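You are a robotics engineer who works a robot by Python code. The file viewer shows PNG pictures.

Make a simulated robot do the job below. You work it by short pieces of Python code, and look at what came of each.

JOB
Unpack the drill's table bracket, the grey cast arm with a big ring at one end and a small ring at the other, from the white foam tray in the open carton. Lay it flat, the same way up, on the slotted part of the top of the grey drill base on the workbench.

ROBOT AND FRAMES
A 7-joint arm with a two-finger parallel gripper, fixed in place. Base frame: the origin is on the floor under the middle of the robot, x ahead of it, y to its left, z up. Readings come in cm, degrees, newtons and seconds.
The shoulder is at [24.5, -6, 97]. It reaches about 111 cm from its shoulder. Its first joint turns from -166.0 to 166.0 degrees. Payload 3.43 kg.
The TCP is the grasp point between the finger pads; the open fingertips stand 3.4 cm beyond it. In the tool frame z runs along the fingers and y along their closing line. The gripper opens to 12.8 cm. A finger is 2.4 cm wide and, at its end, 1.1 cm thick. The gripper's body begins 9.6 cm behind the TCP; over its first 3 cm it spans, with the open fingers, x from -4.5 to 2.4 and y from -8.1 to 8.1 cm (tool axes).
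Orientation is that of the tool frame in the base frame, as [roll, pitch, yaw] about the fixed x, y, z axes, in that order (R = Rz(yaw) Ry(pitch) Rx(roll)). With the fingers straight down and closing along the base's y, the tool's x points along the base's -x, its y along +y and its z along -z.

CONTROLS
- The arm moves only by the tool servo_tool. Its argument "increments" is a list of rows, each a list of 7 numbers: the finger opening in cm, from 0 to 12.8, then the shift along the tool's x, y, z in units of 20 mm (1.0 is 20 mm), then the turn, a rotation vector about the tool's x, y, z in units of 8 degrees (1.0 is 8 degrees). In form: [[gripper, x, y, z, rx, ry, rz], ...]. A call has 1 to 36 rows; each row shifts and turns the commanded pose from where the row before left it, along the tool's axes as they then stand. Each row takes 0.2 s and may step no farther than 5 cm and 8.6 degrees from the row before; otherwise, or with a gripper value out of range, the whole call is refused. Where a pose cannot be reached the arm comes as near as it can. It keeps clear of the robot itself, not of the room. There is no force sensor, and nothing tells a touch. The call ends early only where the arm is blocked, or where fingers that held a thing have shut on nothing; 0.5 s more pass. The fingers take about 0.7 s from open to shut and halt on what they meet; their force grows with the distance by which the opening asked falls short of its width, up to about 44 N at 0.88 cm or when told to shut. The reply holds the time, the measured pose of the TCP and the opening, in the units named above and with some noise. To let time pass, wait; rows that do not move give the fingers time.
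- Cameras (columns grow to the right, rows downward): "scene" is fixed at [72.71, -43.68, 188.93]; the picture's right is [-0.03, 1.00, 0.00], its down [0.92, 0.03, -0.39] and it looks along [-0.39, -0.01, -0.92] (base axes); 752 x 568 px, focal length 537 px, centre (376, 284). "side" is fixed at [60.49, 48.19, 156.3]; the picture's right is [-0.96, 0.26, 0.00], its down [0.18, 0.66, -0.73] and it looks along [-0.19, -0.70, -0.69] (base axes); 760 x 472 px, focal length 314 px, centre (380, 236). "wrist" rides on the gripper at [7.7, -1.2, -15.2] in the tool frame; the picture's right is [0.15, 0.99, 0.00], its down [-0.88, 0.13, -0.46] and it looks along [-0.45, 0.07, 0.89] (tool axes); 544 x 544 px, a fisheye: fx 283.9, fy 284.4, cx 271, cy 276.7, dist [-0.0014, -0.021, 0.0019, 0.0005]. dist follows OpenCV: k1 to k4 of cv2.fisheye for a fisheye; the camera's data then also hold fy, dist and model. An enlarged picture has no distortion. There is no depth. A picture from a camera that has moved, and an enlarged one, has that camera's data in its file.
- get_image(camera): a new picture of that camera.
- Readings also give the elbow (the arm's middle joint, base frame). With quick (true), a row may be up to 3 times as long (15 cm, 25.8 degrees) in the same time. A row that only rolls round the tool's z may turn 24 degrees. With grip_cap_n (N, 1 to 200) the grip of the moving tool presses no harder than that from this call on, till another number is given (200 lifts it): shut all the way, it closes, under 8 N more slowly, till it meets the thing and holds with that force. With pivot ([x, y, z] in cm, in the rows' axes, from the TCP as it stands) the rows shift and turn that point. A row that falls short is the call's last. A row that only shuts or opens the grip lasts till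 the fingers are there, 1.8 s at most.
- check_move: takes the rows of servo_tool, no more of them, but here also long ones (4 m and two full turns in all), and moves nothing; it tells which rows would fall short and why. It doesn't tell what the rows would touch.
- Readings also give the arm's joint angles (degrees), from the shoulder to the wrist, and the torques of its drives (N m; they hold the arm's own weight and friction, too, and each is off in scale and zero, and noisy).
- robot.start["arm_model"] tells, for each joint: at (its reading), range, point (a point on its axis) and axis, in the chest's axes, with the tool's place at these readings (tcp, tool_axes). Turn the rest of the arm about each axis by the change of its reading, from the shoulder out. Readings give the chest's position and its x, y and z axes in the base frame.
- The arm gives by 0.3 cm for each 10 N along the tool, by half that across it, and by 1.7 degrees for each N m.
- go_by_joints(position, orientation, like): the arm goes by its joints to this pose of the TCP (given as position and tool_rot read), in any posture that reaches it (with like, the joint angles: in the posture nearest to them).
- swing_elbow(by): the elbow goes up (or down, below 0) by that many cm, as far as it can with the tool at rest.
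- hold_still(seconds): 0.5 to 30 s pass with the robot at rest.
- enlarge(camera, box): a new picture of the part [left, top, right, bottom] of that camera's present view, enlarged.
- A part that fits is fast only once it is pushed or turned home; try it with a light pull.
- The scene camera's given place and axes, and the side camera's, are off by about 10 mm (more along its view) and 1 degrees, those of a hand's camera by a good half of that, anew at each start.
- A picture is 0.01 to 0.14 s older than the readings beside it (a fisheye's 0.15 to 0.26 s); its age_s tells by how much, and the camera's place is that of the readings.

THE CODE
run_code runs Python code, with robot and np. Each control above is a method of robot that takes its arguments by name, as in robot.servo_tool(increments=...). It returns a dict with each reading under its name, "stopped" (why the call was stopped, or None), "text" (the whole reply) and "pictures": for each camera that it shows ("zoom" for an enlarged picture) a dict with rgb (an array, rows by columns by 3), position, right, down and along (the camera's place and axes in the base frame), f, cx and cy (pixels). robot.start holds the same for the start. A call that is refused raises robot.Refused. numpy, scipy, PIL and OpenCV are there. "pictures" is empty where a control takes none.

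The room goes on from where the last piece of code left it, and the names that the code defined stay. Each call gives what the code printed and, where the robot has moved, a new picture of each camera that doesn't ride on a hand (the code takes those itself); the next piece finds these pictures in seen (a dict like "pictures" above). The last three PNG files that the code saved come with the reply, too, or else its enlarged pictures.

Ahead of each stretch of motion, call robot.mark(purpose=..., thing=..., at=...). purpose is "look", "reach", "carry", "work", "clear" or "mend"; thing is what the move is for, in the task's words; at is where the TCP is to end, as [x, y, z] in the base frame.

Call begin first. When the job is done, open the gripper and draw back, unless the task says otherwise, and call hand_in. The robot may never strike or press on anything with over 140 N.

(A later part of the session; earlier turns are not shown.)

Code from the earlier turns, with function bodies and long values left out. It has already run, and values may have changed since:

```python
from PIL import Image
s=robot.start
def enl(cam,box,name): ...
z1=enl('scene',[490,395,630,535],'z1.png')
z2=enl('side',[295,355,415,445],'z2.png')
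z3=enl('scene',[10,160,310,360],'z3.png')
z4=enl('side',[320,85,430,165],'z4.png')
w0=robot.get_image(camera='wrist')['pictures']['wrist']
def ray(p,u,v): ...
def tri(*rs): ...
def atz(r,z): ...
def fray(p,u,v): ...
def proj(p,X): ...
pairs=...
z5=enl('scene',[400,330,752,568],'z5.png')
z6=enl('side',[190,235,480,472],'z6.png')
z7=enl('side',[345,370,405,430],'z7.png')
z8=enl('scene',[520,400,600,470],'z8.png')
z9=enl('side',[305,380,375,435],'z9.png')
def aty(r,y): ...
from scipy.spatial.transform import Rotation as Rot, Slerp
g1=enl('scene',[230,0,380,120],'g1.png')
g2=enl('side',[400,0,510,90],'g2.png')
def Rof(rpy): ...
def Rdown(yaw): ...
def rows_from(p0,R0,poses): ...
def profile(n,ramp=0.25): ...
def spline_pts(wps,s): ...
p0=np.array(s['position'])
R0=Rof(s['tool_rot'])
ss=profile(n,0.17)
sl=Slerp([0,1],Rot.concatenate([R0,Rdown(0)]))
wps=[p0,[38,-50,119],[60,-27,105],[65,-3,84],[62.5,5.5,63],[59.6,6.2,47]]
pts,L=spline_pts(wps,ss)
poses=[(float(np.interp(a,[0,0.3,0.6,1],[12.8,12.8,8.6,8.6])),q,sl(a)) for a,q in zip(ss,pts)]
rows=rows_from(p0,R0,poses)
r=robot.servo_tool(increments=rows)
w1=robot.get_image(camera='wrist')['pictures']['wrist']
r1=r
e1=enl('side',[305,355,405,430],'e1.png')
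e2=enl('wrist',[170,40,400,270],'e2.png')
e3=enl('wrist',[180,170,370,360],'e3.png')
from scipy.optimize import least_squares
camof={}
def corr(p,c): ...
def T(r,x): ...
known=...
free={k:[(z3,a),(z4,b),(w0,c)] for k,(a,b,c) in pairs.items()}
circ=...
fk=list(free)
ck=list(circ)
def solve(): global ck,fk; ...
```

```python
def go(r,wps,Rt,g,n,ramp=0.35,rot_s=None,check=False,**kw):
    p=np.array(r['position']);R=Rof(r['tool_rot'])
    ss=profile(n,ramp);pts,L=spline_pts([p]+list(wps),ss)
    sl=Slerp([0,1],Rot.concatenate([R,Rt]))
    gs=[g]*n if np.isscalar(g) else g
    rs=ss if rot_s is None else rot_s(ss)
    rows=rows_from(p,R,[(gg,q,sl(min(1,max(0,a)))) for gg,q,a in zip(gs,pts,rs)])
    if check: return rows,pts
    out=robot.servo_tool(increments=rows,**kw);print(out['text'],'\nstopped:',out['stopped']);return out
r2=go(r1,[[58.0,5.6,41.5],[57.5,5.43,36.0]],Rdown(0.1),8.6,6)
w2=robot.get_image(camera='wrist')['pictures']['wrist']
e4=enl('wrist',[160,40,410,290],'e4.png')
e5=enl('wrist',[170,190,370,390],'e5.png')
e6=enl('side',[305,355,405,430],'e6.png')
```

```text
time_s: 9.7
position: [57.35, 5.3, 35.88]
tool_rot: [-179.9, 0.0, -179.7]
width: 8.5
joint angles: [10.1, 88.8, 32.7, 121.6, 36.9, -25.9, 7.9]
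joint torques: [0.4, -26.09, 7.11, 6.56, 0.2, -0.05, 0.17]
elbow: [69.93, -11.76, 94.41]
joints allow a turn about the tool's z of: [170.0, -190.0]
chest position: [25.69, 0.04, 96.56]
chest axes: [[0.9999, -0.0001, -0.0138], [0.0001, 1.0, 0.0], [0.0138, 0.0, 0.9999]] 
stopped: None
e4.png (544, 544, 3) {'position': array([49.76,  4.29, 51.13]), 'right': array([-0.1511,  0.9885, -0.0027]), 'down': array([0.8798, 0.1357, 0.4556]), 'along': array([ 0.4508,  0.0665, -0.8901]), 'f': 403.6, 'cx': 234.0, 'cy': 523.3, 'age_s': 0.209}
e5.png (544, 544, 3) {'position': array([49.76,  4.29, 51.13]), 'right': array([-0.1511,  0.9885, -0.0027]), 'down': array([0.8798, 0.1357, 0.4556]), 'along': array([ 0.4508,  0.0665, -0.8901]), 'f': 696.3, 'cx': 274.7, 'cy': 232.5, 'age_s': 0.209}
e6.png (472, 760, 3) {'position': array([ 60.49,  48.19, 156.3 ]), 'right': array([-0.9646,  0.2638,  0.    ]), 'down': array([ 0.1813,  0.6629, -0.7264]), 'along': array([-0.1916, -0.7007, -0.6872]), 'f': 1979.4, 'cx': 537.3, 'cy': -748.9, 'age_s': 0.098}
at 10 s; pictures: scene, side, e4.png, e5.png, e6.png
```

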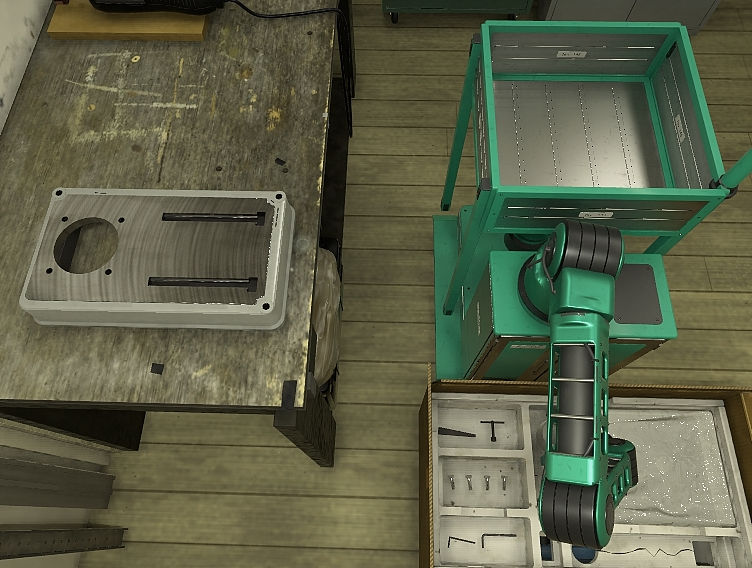

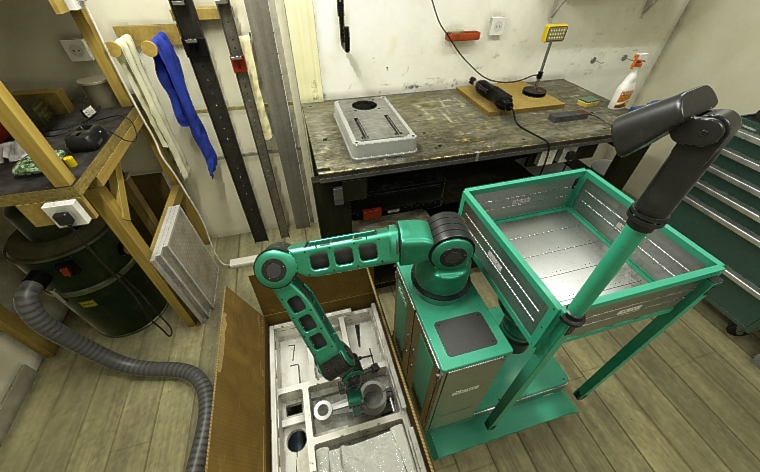

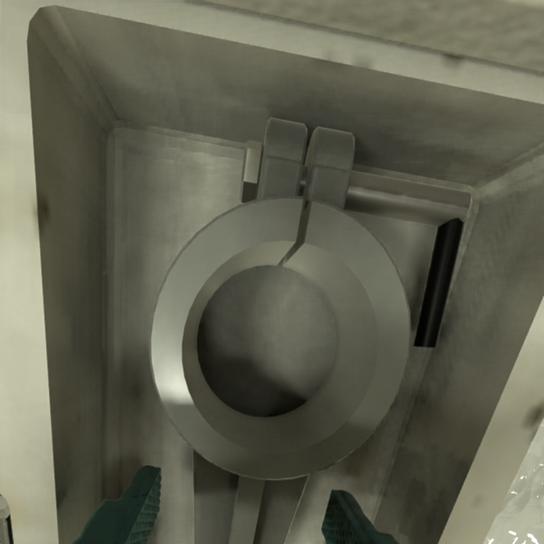

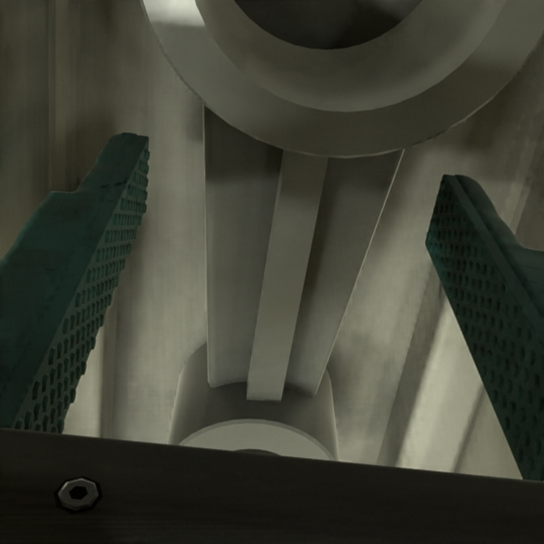

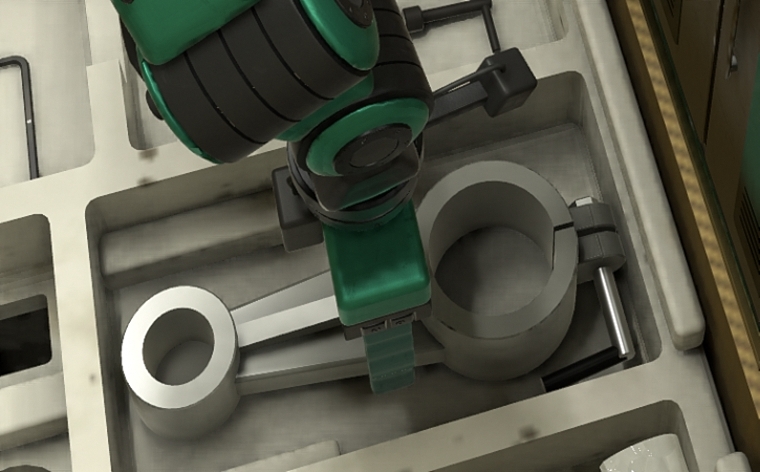

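```python
for p in (w2,e4,e5): camof[id(p)]=2
camof[id(e6)]=1
known+=[(e6,T(r2,(-1.2,5.35,3.4)),(373,394)),(e6,T(r2,(1.2,5.35,3.4)),(414,384)),
(e5,T(r2,(1.2,-4.25,3.4)),(148,137)),(e5,T(r2,(1.2,4.25,3.4)),(444,174.5)),(e5,T(r2,(-1.2,4.25,3.4)),(426,243))]
free['slit_to'].append((e4,(307,200)));free['slit_ti'].append((e4,(299,243)));free['slit_bi'].append((e4,(282,265)))
free['lever'].append((e4,(425,346)));free['ribs-'].append((e5,(246.5,399)));free['ribs+'].append((e5,(281,401)))
free['webs-']=[(z1,(360,404)),(z9,(305,207)),(e3,(197,274)),(e5,(209,385))]
free['webs+']=[(z1,(415,400)),(z9,(315,302)),(e3,(283,286)),(e5,(317,395))]
circ['big_out'][1].append((e4,[(151,350),(410,335),(307,200),(275,481)]))
circ['big_out'][1].append((e5,[(340,157),(203,104),(480,108)]))
circ['big_in_bot'][1].append((e4,[(197,342),(339,338),(282,265),(265,417)]))
circ['small_out'][1].append((e5,[(250,419)]))
C=solve()
def cr(p,u,v): return fray(corr(p,C[camof[id(p)]]),u,v)
print('web edges',[atz(cr(e5,*uv),31.4) for uv in [(203,110),(205,250),(208,380),(404,152),(360,270),(319,390)]])
print('web +y side big',aty(cr(z7,302,316),8.7),aty(cr(z7,305,334),8.7))
print('web -y side big',aty(cr(z8,263,402),2.15),aty(cr(z8,246,411),2.15))
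print('web +y side small',aty(cr(z9,315,304),7.35),aty(cr(z9,319,325),7.35))
print('bottom big',aty(cr(z7,385,356),5.43+4.93), aty(cr(z8,182,290),5.43-4.93))
print('bottom small',aty(cr(z9,252,386),5.45+3.24), aty(cr(z1,329,447),5.45-3.24))
```

```text
[[-0.06 -0.19 -0.81  0.53 -0.56  0.26]
 [ 0.53 -0.58 -0.25 -0.19  0.19 -0.21]
 [-0.67 -0.55 -0.6  -0.42  0.03  0.63]] rms 0.51 1.7
c_near_-x [ 14.24 -66.12  97.54] [0.1  0.1  0.15]
c_near_+x [ 38.1  -66.01  97.7 ] [0.11 0.11 0.16]
c_far_-x [  14.33 -111.3    97.26] [0.19 0.28 0.25]
h1 [  20.6  -108.16   97.68] [0.18 0.26 0.23]
h2 [ 20.54 -96.85  97.62] [0.15 0.2  0.2 ]
h3 [  31.97 -108.14   97.67] [0.17 0.25 0.24]
h4 [ 31.88 -96.82  97.68] [0.15 0.19 0.21]
slit_to [45.45  5.46 34.85] [0.09 0.07 0.29]
slit_ti [46.65  5.44 34.91] [0.08 0.07 0.29]
slit_bi [46.7   5.53 28.49] [0.08 0.08 0.32]
ribs- [65.61  4.88 32.37] [0.09 0.07 0.17]
ribs+ [65.53  6.1  32.36] [0.09 0.07 0.17]
lever [49.16 12.32 31.53] [0.07 0.09 0.24]
slot1far [ 19.48 -88.86  97.51] [0.17 0.19 0.23]
slot2far [ 33.6  -88.79  97.64] [0.16 0.19 0.24]
slot1near [ 19.8  -68.16  97.92] [0.14 0.12 0.19]
slot2near [ 33.94 -68.15  97.92] [0.13 0.12 0.2 ]
webs- [65.95  3.57 31.47] [0.1  0.07 0.18]
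webs+ [65.85  7.47 31.55] [0.11 0.07 0.19]
big_out [50.38  5.48 34.95  4.9 ] [0.05 0.05 0.15 0.03]
small_out [68.82  5.51 33.44  3.26] [0.08 0.06 0.14 0.03]
big_in_bot [50.38  5.55 27.98  3.75] [0.06 0.06 0.39 0.07]
web edges [array([55.66,  2.36, 31.4 ]), array([60.39,  2.87, 31.4 ]), array([65.76,  3.5 , 31.4 ]), array([56.12,  8.57, 31.4 ]), array([60.42,  8.06, 31.4 ]), array([65.66,  7.58, 31.4 ])]
web +y side big [54.19  8.7  30.88] [54.11  8.7  28.32]
web -y side big [54.21  2.15 31.2 ] [54.28  2.15 29.03]
web +y side small [66.03  7.35 31.04] [66.12  7.35 28.4 ]
bottom big [50.63 10.36 27.47] [50.06  0.5  28.16]
bottom small [69.28  8.69 27.65] [68.73  2.21 28.35]
at 10 s; pictures: none, as the robot has not moved
```

```python
robot.mark(purpose='reach',thing="the drill's table bracket",at=[57.5,5.48,32.3])
rows,pts=go(r2,[[57.5,5.48,32.3]],Rdown(0.1),8.6,4,check=True)
rows.append([0,0,0,0,0,0,0])
r3=robot.servo_tool(increments=rows);print(r3['text'],r3['stopped'])
w3=robot.get_image(camera='wrist')['pictures']['wrist']
Image.fromarray(w3['rgb']).resize((1088,1088),Image.LANCZOS).save('w3.png')
e7=enl('side',[305,355,405,430],'e7.png')
```

```text
time_s: 11.9
position: [57.45, 5.68, 32.26]
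tool_rot: [-179.8, -0.1, -179.9]
width: 6.07
joint angles: [9.7, 92.9, 31.7, 116.9, 35.8, -26.1, 5.6]
joint torques: [0.73, -25.08, 7.68, 8.12, -0.78, -0.15, -0.51]
elbow: [69.26, -11.77, 91.05]
joints allow a turn about the tool's z of: [180.0, -200.0]
chest position: [25.69, 0.02, 96.56]
chest axes: [[0.9999, -0.0001, -0.0138], [0.0001, 1.0, 0.0002], [0.0138, -0.0002, 0.9999]] None
e7.png (472, 760, 3) {'position': array([ 60.49,  48.19, 156.3 ]), 'right': array([-0.9646,  0.2638,  0.    ]), 'down': array([ 0.1813,  0.6629, -0.7264]), 'along': array([-0.1916, -0.7007, -0.6872]), 'f': 1979.4, 'cx': 537.3, 'cy': -748.9, 'age_s': 0.084}
at 12 s; pictures: scene, side, w3.png, e7.png
```

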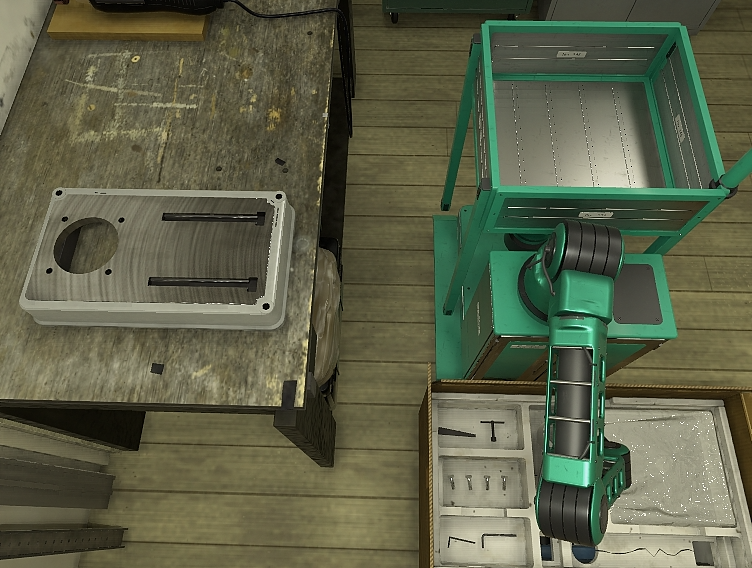

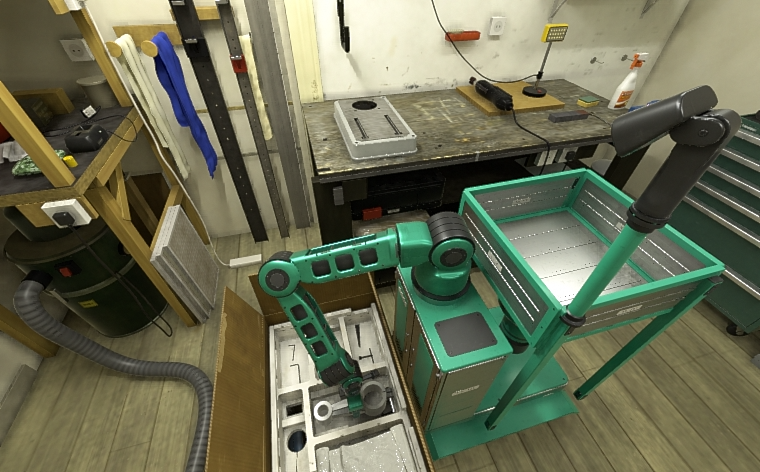

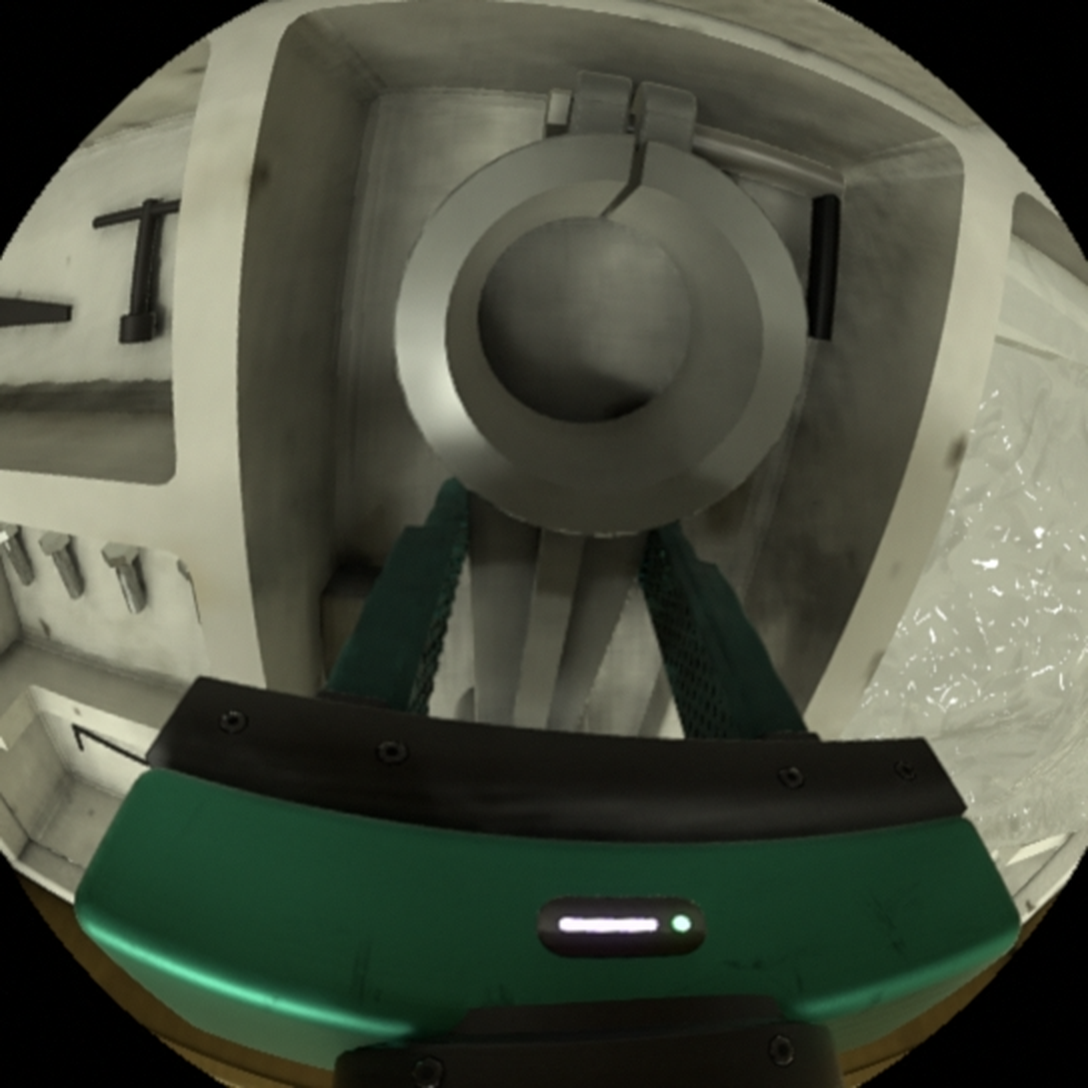

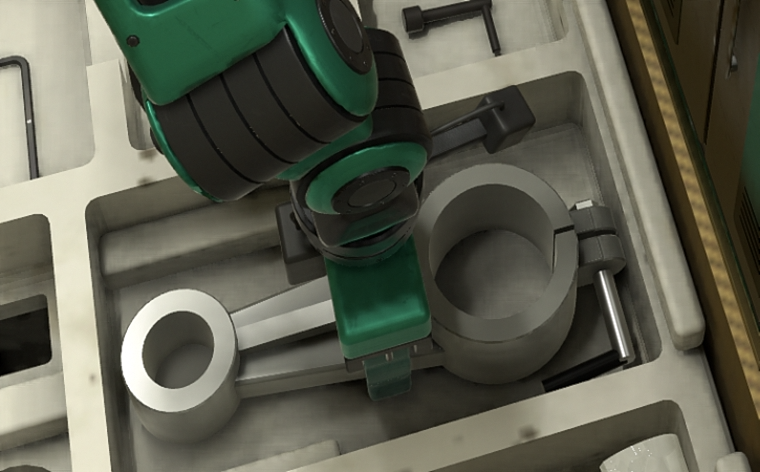

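```python
robot.mark(purpose='carry',thing="the drill's table bracket",at=[26.3,-80.0,101.7])
r4=go(r3,[[57.55,5.6,44.0]],Rdown(0.1),0,9)
w4=robot.get_image(camera='wrist')['pictures']['wrist']
Image.fromarray(w4['rgb']).resize((1088,1088),Image.LANCZOS).save('w4.png')
e8=enl('side',[295,345,415,435],'e8.png')
```

```text
time_s: 13.8
position: [57.53, 5.58, 43.48]
tool_rot: [179.8, 0.1, -179.8]
width: 0.01
joint angles: [11.1, 80.0, 37.1, 130.2, 39.8, -23.0, 13.5]
joint torques: [-0.18, -24.76, 7.56, 5.67, 0.32, -0.07, 0.24]
elbow: [69.61, -12.32, 102.0]
joints allow a turn about the tool's z of: [160.0, -190.0]
chest position: [25.68, 0.03, 96.57]
chest axes: [[0.9999, -0.0001, -0.0137], [0.0001, 1.0, 0.0], [0.0137, 0.0, 0.9999]]
stopped in row 8: the held thing left the tool; the commanded pose is now the measured one 
stopped: stopped in row 8: the held thing left the tool; the commanded pose is now the measured one
e8.png (472, 760, 3) {'position': array([ 60.49,  48.19, 156.3 ]), 'right': array([-0.9646,  0.2638,  0.    ]), 'down': array([ 0.1813,  0.6629, -0.7264]), 'along': array([-0.1916, -0.7007, -0.6872]), 'f': 1649.5, 'cx': 511.1, 'cy': -571.6, 'age_s': 0.11}
at 14 s; pictures: scene, side, w4.png, e8.png
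```

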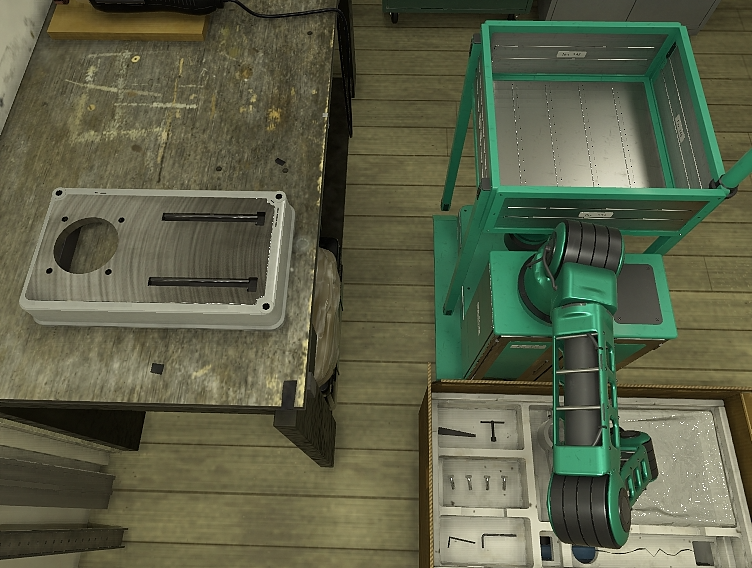

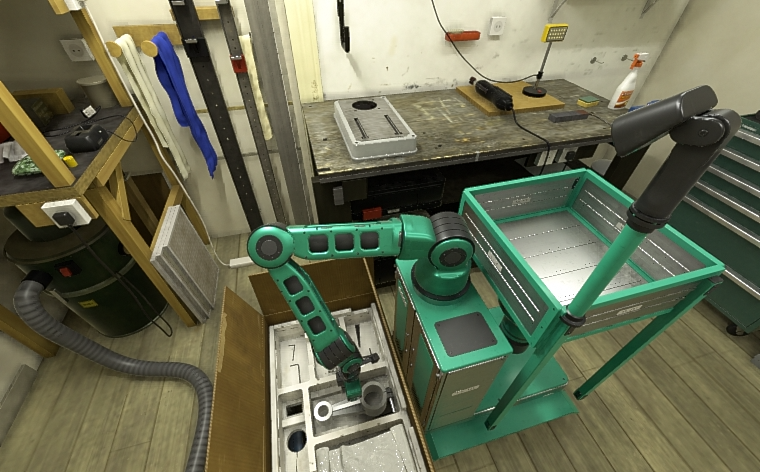

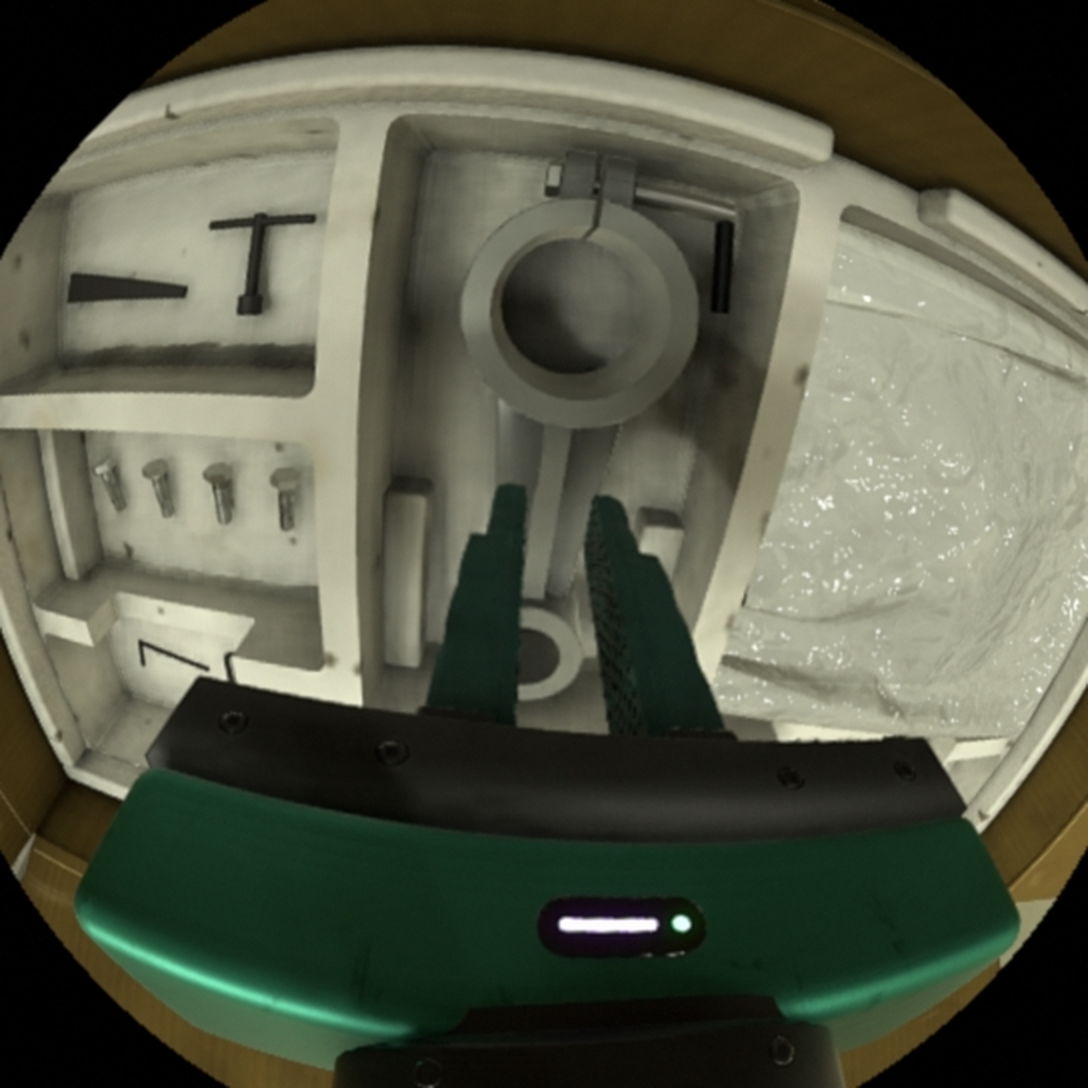

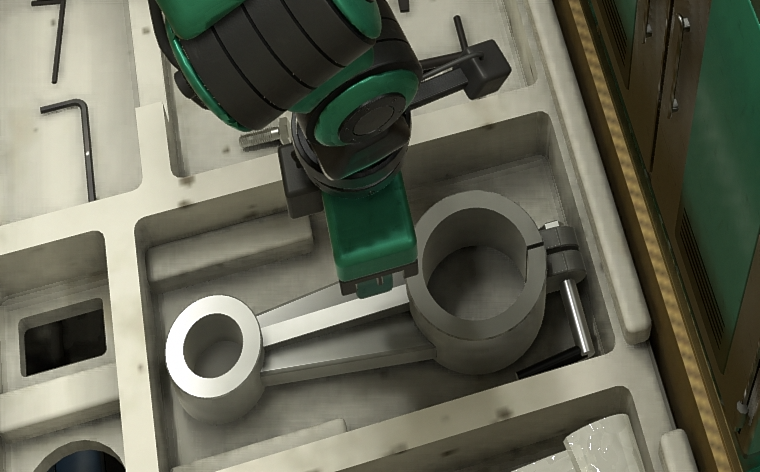

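```python
print(w4['age_s'],w4['position'])
q=robot.get_image(camera='wrist');print(q['text'])
w5=q['pictures']['wrist']
Image.fromarray(w5['rgb']).resize((1088,1088),Image.LANCZOS).save('w5.png')
e9=enl('wrist',[210,50,390,230],'e9.png')
e10=enl('side',[305,380,375,435],'e10.png')
```

```text
0.188 [49.75  4.43 58.82]
taken
e9.png (544, 544, 3) {'position': array([49.75,  4.43, 58.82]), 'right': array([-0.1488,  0.9888,  0.0035]), 'down': array([0.8784, 0.1306, 0.4598]), 'along': array([ 0.4541,  0.0714, -0.888 ]), 'f': 554.3, 'cx': 184.2, 'cy': 636.0, 'age_s': 0.188}
e10.png (472, 760, 3) {'position': array([ 60.49,  48.19, 156.3 ]), 'right': array([-0.9646,  0.2638,  0.    ]), 'down': array([ 0.1813,  0.6629, -0.7264]), 'along': array([-0.1916, -0.7007, -0.6872]), 'f': 2699.2, 'cx': 723.3, 'cy': -1235.8, 'age_s': 0.11}
at 14 s; pictures: w5.png, e9.png, e10.png
```

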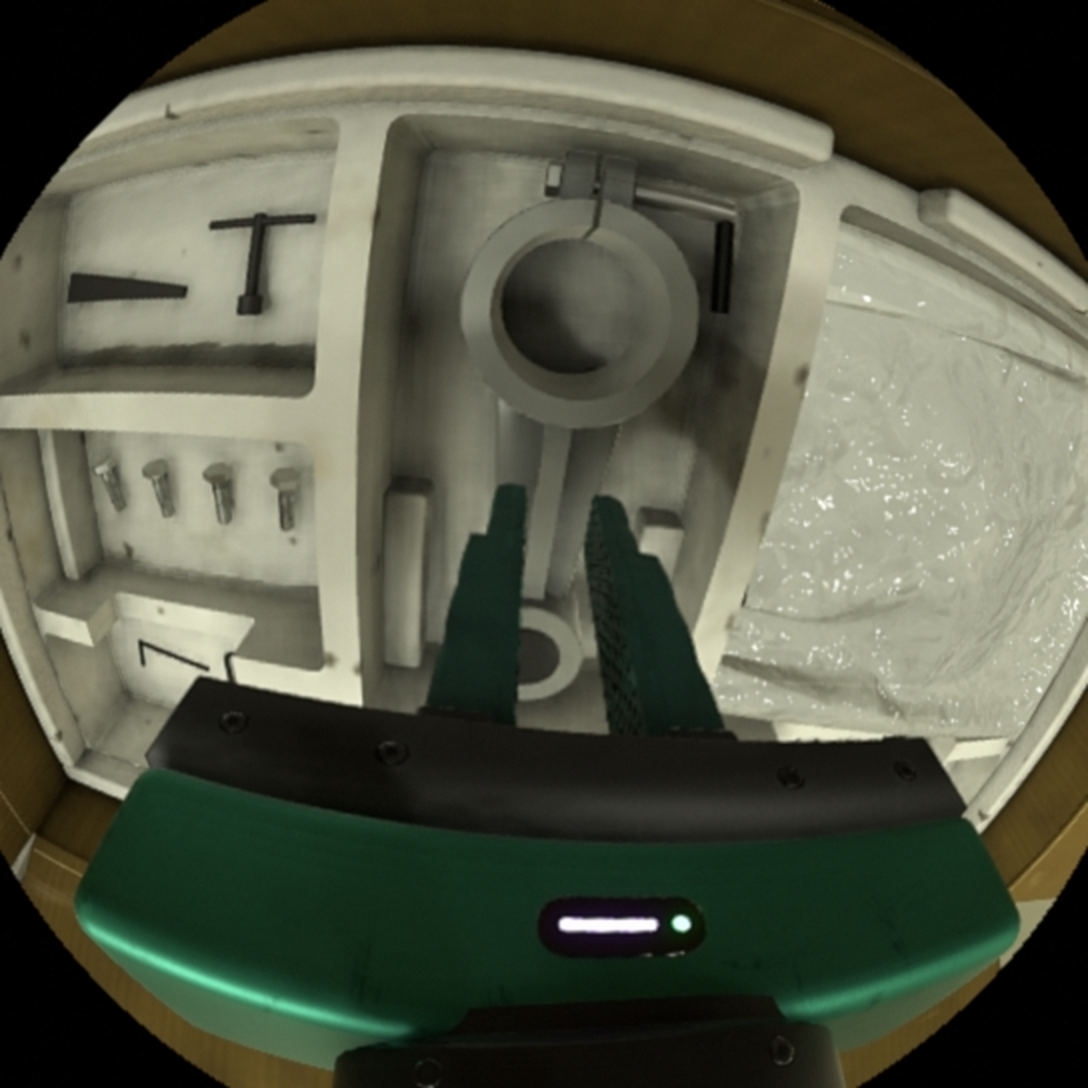

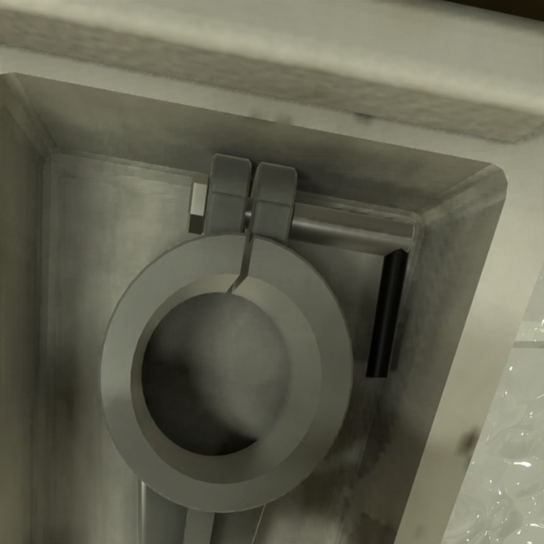

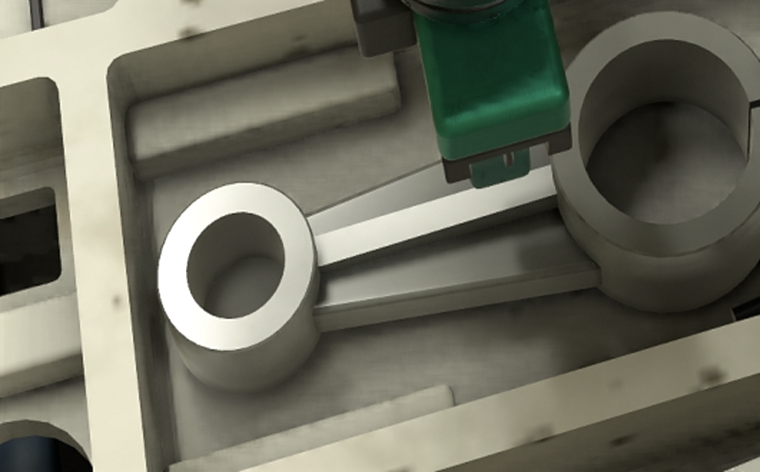

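```python
for p in (w3,w4,w5,e9): camof[id(p)]=2
for p in (e7,e8,e10): camof[id(p)]=1
print('before: lug end',atz(cr(e4,287,120),31.8),atz(cr(e4,333,130),31.8),'wall top',atz(cr(e4,300,60),35.8),'wall bottom',atz(cr(e4,200,137),28.4),atz(cr(e4,420,175),28.4))
print('held: lug end',atz(cr(w3,605/2,73/2),31.8),'slit',atz(cr(w3,641/2,141/2),34.95),atz(cr(w3,635/2,184/2),34.95))
print('after: lug end',atz(cr(e9,232,155),31.8),atz(cr(e9,277,165),31.8),'wall top',atz(cr(e9,260,120),35.8),'wall bottom',atz(cr(e9,150,167),28.4),atz(cr(e9,360,203),28.4),'slit',atz(cr(e9,249,236),34.95))
print('side: small centre before',atz(cr(z9,235,258),33.44),'after',atz(cr(e10,237,265),33.44))
print('side: slit before',atz(cr(e1,572,224),34.95),'held',atz(cr(e7,572,227),34.95),'after',atz(cr(e8,542,244),34.95),atz(cr(z2,541,188),34.95))
print('far wall',tri(cr(z1,552,522),cr(z2,161,433)),tri(cr(z1,287,515),cr(z2,133,167)),atz(cr(e3,230,462),35.8),atz(cr(e3,315,373),28.4))
print('near wall',tri(cr(z1,249,41),cr(z2,551,57)),tri(cr(z1,494,46),cr(z2,614,302)))
# static features to check the height at which w5 was taken
for a,b,c in [((275,268),(138,327),(250,303)),((215,259),(70,313),(187,292)),((240,200),(94,224),(210,225))]:
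    X=tri(cr(w1,a[0]/2,a[1]/2),cr(w3,b[0]/2,b[1]/2));print(X,proj(corr(w5,C[2]),X[0])*2,c)
for rr_ in (r1,r2,r3,r4): print(rr_['joint torques'])
```

```text
before: lug end [42.72  4.59 31.8 ] [42.75  6.3  31.8 ] wall top [42.78  4.47 35.8 ] wall bottom [42.68  1.19 28.4 ] [42.55 10.98 28.4 ]
held: lug end [42.53  4.72 31.8 ] slit [45.45  5.57 34.95] [46.53  5.59 34.95]
after: lug end [42.48  4.81 31.8 ] [42.53  6.58 31.8 ] wall top [42.47  5.37 35.8 ] wall bottom [42.55  1.52 28.4 ] [42.48 10.89 28.4 ] slit [45.36  5.68 34.95]
side: small centre before [68.87  5.51 33.44] after [68.82  5.8  33.44]
side: slit before [45.53  5.48 34.95] held [45.58  5.64 34.95] after [45.48  5.83 34.95] [45.49  5.59 34.95]
far wall (array([72.99, 13.9 , 35.93]), [0.02, 0.02]) (array([73.05, -3.02, 35.85]), [0.01, 0.01]) [73.11  5.99 35.8 ] [72.48 10.34 28.4 ]
near wall (array([42.48, -2.9 , 35.63]), [0.21, 0.21]) (array([42.72, 14.13, 35.68]), [0.15, 0.15])
(array([ 51.34, -12.35,  28.2 ]), [0.03, 0.03]) [254.15748013 301.85808422] (250, 303)
(array([ 50.48, -17.27,  27.8 ]), [0.07, 0.07]) [190.63324423 289.88679881] (187, 292)
(array([ 46.58, -15.39,  28.26]), [0.08, 0.08]) [215.77999292 225.51940313] (210, 225)
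[0.94, -26.1, 8.25, 5.33, 0.23, -0.03, 0.22]
[0.4, -26.09, 7.11, 6.56, 0.2, -0.05, 0.17]
[0.73, -25.08, 7.68, 8.12, -0.78, -0.15, -0.51]
[-0.18, -24.76, 7.56, 5.67, 0.32, -0.07, 0.24]
at 14 s; pictures: none, as the robot has not moved
```

```python
print('rib +y side',[aty(cr(z7,*uv),6.10) for uv in [(48,315),(150,285),(264,250)]])
print('rib -y side',[aty(cr(z7,*uv),4.88) for uv in [(43,287),(150,256),(259,224)]])
print('rib -y scene',[aty(cr(z8,*uv),4.88) for uv in [(361,435),(372,567)]],aty(cr(z1,381,397),4.88))
print('rib +y scene',[aty(cr(z8,*uv),6.10) for uv in [(398,436),(408,567)]],aty(cr(z1,399,396),6.10))
print('rib foot scene',[aty(cr(z8,*uv),4.88) for uv in [(347,439),(360,567)]])
def crop(p,box,k,name,gamma=0.7):
    im=p['rgb'][box[1]:box[3],box[0]:box[2]].astype(float)
    lo,hi=np.percentile(im,1),np.percentile(im,92)
    im=(np.clip((im-lo)/(hi-lo),0,1)**gamma*255).astype(np.uint8)
    Image.fromarray(im).resize((int((box[2]-box[0])*k),int((box[3]-box[1])*k)),Image.BICUBIC).save(name)
crop(z1,(270,190,470,510),3.2,'c1.png',1.0)
crop(z9,(270,100,660,360),2.6,'c2.png',0.8)
e11=enl('wrist',[200,230,370,380],'e11.png')
```

```text
rib +y side [array([65.54,  6.1 , 32.5 ]), array([60.77,  6.1 , 32.59]), array([55.34,  6.1 , 32.87])]
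rib -y side [array([65.57,  4.88, 32.58]), array([60.53,  4.88, 32.63]), array([55.31,  4.88, 32.75])]
rib -y scene [array([55.42,  4.88, 33.01]), array([59.71,  4.88, 32.76])] [65.6   4.88 32.26]
rib +y scene [array([55.43,  6.1 , 33.14]), array([59.67,  6.1 , 32.76])] [65.5   6.1  32.24]
rib foot scene [array([55.39,  4.88, 31.4 ]), array([59.61,  4.88, 31.44])]
e11.png (544, 544, 3) {'position': array([49.75,  4.43, 58.82]), 'right': array([-0.1488,  0.9888,  0.0035]), 'down': array([0.8784, 0.1306, 0.4598]), 'along': array([ 0.4541,  0.0714, -0.888 ]), 'f': 836.5, 'cx': 224.0, 'cy': 177.6, 'age_s': 0.188}
at 14 s; pictures: c1.png, c2.png, e11.png
```

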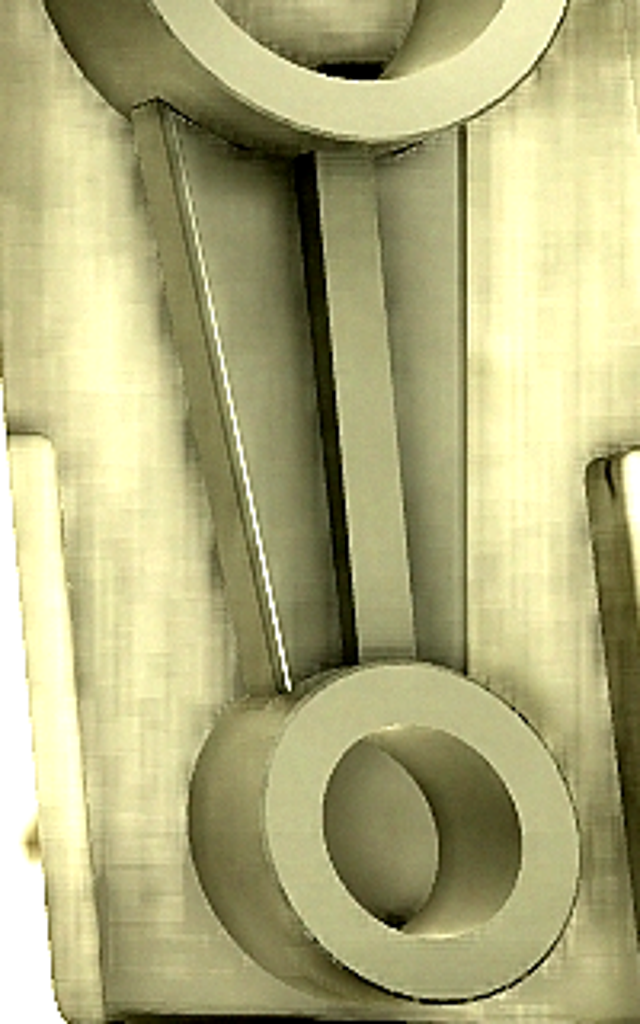

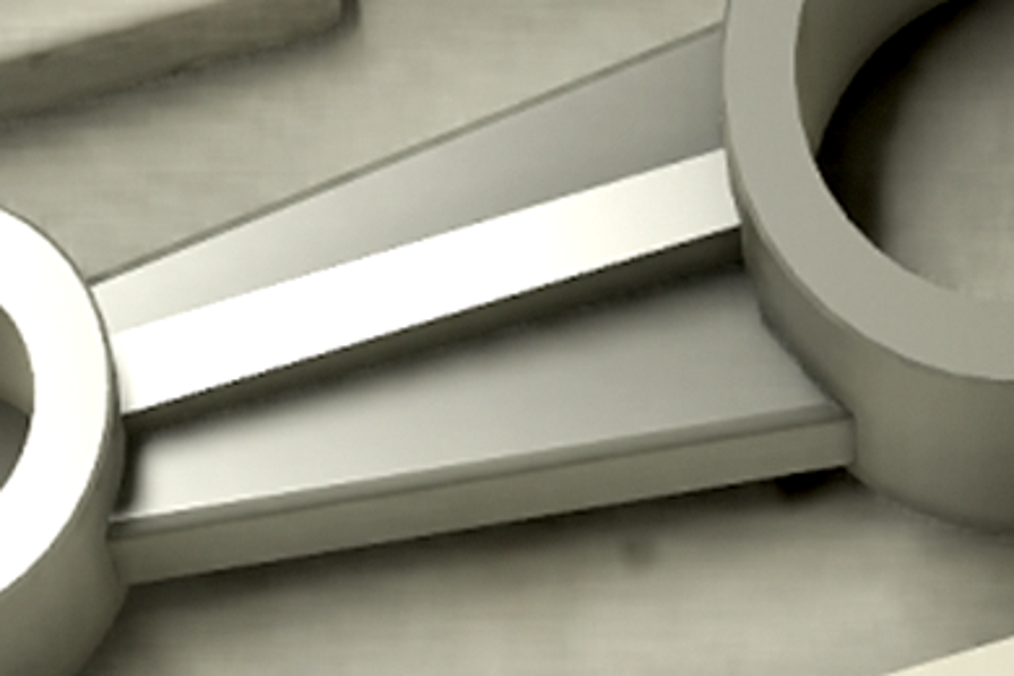

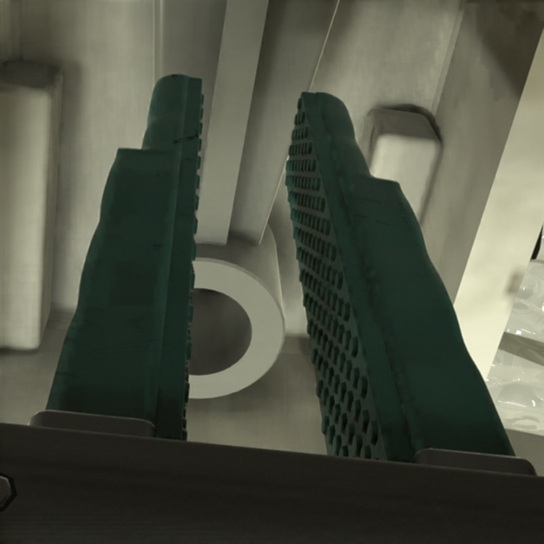

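```python
from scipy.optimize import linprog
def feas(cs,ax,W,c,mu,N=44):
    cols=[];grip=[]
    for p,n,f in cs:
        n=np.array(n,float);n/=np.linalg.norm(n);t1=np.cross(n,[0,0,1.]) if abs(n[2])<.9 else np.array([1.,0,0]);t1/=np.linalg.norm(t1);t2=np.cross(n,t1)
        for a in np.arange(16)*np.pi/8:
            F=n+mu*(np.cos(a)*t1+np.sin(a)*t2)
            cols.append(np.r_[F,np.cross(np.array(p)-[c,0.08,2.7],F)]);grip.append(0.5*f*(F@ax))
    A=np.vstack([np.array(cols).T,grip]);b=[0,0,W,0,0,0,N]
    return linprog(np.ones(A.shape[1]),A_eq=A,b_eq=b,bounds=(0,None)).status==0
def minmu(g,W,c):
    lo,hi=0.05,2.0
    if not feas(*g,W,c,hi): return 9
    for _ in range(8):
        m=(lo+hi)/2
        if feas(*g,W,c,m): hi=m
        else: lo=m
    return round(hi,2)
def web(x): return [((x,s_*3,z),(-.125,-s_,0),-s_) for s_ in(1,-1) for z in(.8,2.8)],np.array([0,1.,0])
def wall(th,z0):
    a=np.radians(th);u=np.array([np.cos(a),np.sin(a),0]);t=np.array([-u[1],u[0],0]);cs=[]
    for z in(z0,6.45):
        cs.append((u*4.9+[0,0,z],-u,-1))
        for s_ in(1,-1): q=u*3.55+t*1.2*s_;cs.append((q+[0,0,z],q,1))
    return cs,u
def rib(x): return [((x+d,s_*.6,z),(0,-s_,0),-s_) for s_ in(1,-1) for d in(-1.2,1.2) for z in(3.15,4.5)],np.array([0,1.,0])
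ringout=([((0,s_*4.9,z),(0,-s_,0),-s_) for s_ in(1,-1) for z in(.4,6.45)],np.array([0,1.,0]))
G={'web5.9':web(5.9),'wall0':wall(0,4.7),'wall23':wall(23,3.15),'wall60':wall(60,.4),'rib6.8':rib(6.8),'ringout':ringout}
print(list(G))
for W in(15,22,30):
    for c in(4.5,5.5,6.2,7,8,9):
        print(W,c,[minmu(g,W,c) for g in G.values()])
for op in(0,0.7,1.4,2.0): print(op,[proj(corr(e10,C[1]),T(r4,(x,op/2+1.1,3.4))).round(1) for x in(-1.2,1.2)])
```

```text
['web5.9', 'wall0', 'wall23', 'wall60', 'rib6.8', 'ringout']
15 4.5 [0.34, 0.17, 0.17, 0.18, 0.29, 0.32]
15 5.5 [0.23, 0.17, 0.18, 0.19, 0.18, 0.36]
15 6.2 [0.23, 0.17, 0.19, 0.21, 0.17, 0.39]
15 7 [0.3, 0.17, 0.2, 0.23, 0.17, 0.44]
15 8 [0.44, 0.17, 0.23, 0.26, 0.17, 0.49]
15 9 [0.6, 0.17, 0.26, 0.29, 0.28, 0.55]
22 4.5 [0.47, 0.25, 0.26, 0.28, 0.42, 0.46]
22 5.5 [0.31, 0.25, 0.28, 0.32, 0.26, 0.53]
22 6.2 [0.3, 0.25, 0.3, 0.34, 0.26, 0.58]
22 7 [0.42, 0.25, 0.34, 0.37, 0.26, 0.64]
22 8 [0.62, 0.35, 0.39, 0.42, 0.26, 0.71]
22 9 [0.86, 0.73, 0.48, 0.47, 0.41, 0.8]
30 4.5 [0.62, 0.33, 0.36, 0.41, 0.58, 0.63]
30 5.5 [0.4, 0.33, 0.4, 0.45, 0.35, 0.72]
30 6.2 [0.39, 0.33, 0.44, 0.49, 0.35, 0.79]
30 7 [0.55, 0.45, 0.5, 0.54, 0.35, 0.87]
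30 8 [0.83, 0.96, 0.61, 0.6, 0.35, 0.97]
30 9 [1.15, 1.46, 0.74, 0.66, 0.55, 1.09]
0 [array([468.6, 161.3]), array([526.4, 144.7])]
0.7 [array([470.4, 170.1]), array([528.3, 153.5])]
1.4 [array([472.1, 179. ]), array([530.1, 162.3])]
2.0 [array([473.6, 186.7]), array([531.7, 169.9])]
at 14 s; pictures: none, as the robot has not moved
```

```python
p=np.array(r4['position']);R=Rof(r4['tool_rot']);tgt=np.array([54.72,5.85,36.42])
n=18
sr=np.r_[profile(14,0.2),np.ones(4)]
sz=np.interp(np.arange(1,n+1),[0,4,12,14,15,16,17,18],[0,0.1,0.5,0.69,0.81,0.91,0.975,1])
sxy=np.r_[profile(12,0.3),np.ones(6)]
sl=Slerp([0,1],Rot.concatenate([R,Rdown(90)]))
poses=[(4.0,np.r_[p[:2]+(tgt-p)[:2]*a,p[2]+(tgt-p)[2]*b],sl(min(1,c))) for a,b,c in zip(sxy,sz,sr)]
rows=rows_from(p,R,poses)
print(np.abs(np.array(rows)[:,6]).max()*8,robot.check_move(increments=rows)['text'])
robot.mark(purpose='mend',thing="the drill's table bracket",at=list(map(float,tgt)))
r5=robot.servo_tool(increments=rows);print(r5['text'],r5['stopped'])
w6=robot.get_image(camera='wrist')['pictures']['wrist']
Image.fromarray(w6['rgb']).resize((1088,1088),Image.LANCZOS).save('w6.png')
e12=enl('wrist',[215,190,335,310],'e12.png')
e13=enl('side',[330,365,400,420],'e13.png')
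```

```text
7.671540281011541 every row is in reach
time_s: 17.6
position: [54.8, 5.73, 36.53]
tool_rot: [-179.9, -0.1, -90.1]
width: 4.02
joint angles: [4.1, 86.7, 27.9, 125.2, 32.0, -28.3, -76.3]
joint torques: [1.07, -25.52, 6.15, 6.81, 0.18, -0.22, 0.2]
elbow: [70.43, -7.42, 96.11]
joints allow a turn about the tool's z of: [260.0, -100.0]
chest position: [25.69, 0.03, 96.56]
chest axes: [[0.9999, 0.0, -0.0138], [0.0, 1.0, 0.0], [0.0138, 0.0, 0.9999]] None
e12.png (544, 544, 3) {'position': array([55.95, -1.76, 51.87]), 'right': array([-0.9895, -0.1446, -0.0013]), 'down': array([-0.1294,  0.8816,  0.4538]), 'along': array([-0.0645,  0.4492, -0.8911]), 'f': 1227.0, 'cx': 253.2, 'cy': 395.1, 'age_s': 0.203}
e13.png (472, 760, 3) {'position': array([ 60.49,  48.19, 156.3 ]), 'right': array([-0.9646,  0.2638,  0.    ]), 'down': array([ 0.1813,  0.6629, -0.7264]), 'along': array([-0.1916, -0.7007, -0.6872]), 'f': 2699.2, 'cx': 508.7, 'cy': -1107.1, 'age_s': 0.059}
at 18 s; pictures: scene, side, w6.png, e12.png, e13.png
```

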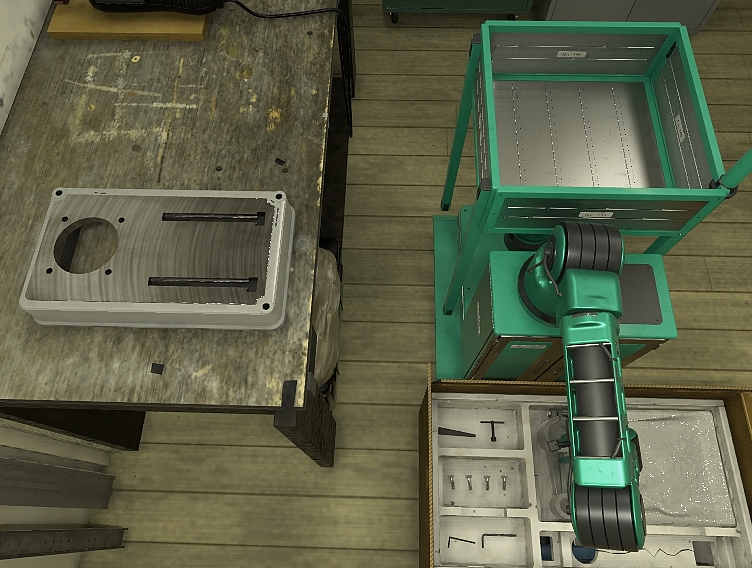

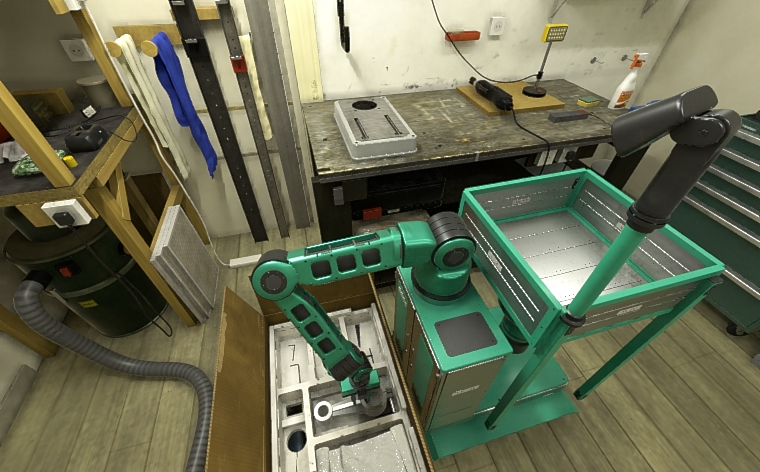

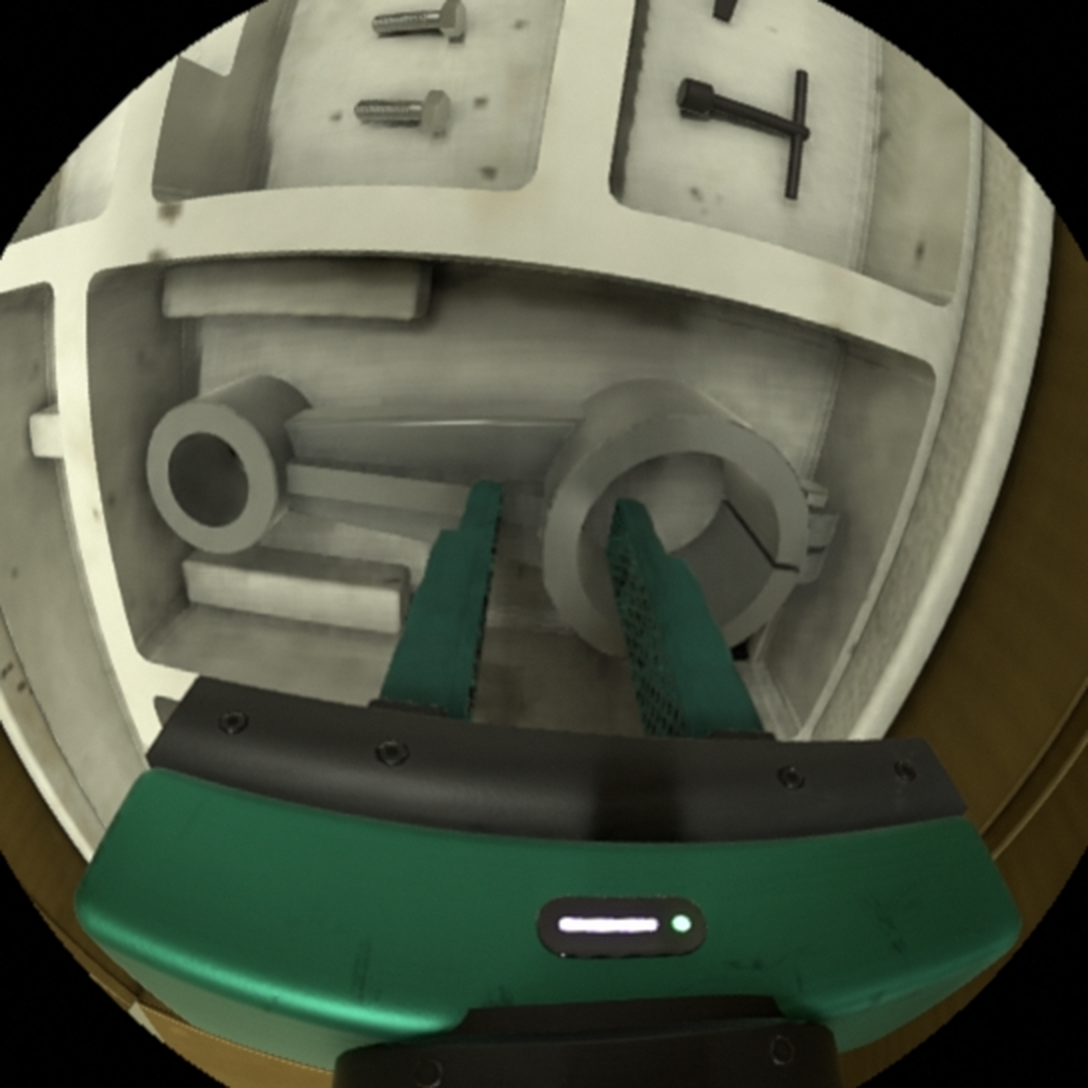

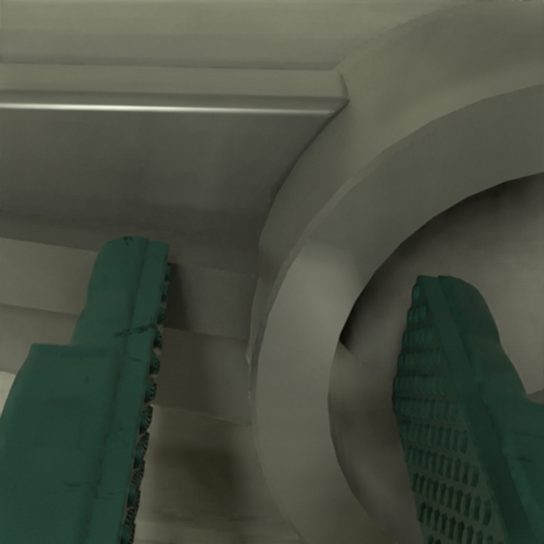

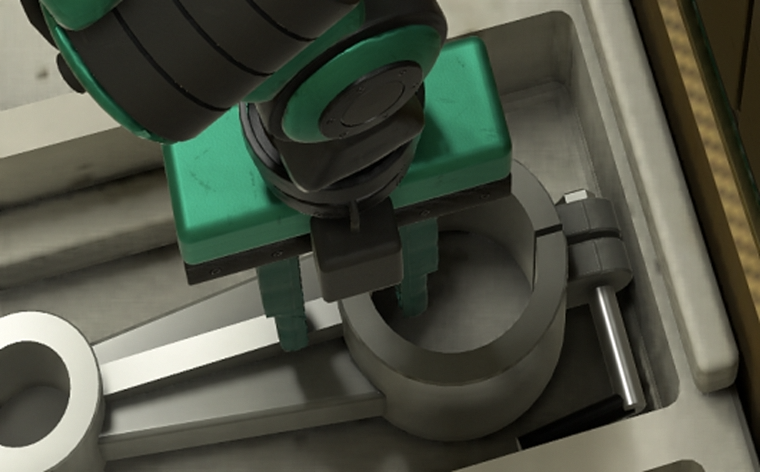

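```python
for p_ in (w6,e12): camof[id(p_)]=2
camof[id(e13)]=1
a=proj(corr(e12,C[2]),T(r5,(1.2,-2.0,3.4)));b=proj(corr(e13,C[1]),T(r5,(-1.2,-2.55,3.4)))
print(a,b)
da=a-np.array([168,243]);db=b-np.array([295,349])
for nm,ua,ub in [('-y edge',(150,326),(288,310.5)),('+y edge',(140,402),(293,339))]:
    print(nm,tri(cr(e12,*(np.array(ua)+da)),cr(e13,*(np.array(ub)+db))))
print('tip',T(r5,(0,-2.55,3.4)))
print('rib foot',aty(cr(e12,*(np.array((175,264))+da)),5.2))
print('web side',[aty(cr(e12,*(np.array(uv)+da)),2.7) for uv in [(200,66),(200,95)]])
```

```text
[185.99673196 232.36732455] [296.73565934 346.52366072]
-y edge (array([57.14,  5.64, 33.98]), [0.21, 0.21])
+y edge (array([57.17,  6.89, 34.26]), [0.22, 0.22])
tip [57.355916    5.71961273 33.13446094]
rib foot [56.65  5.2  32.27]
web side [array([56.61,  2.7 , 28.07]), array([56.56,  2.7 , 30.43])]
at 18 s; pictures: none, as the robot has not moved
```

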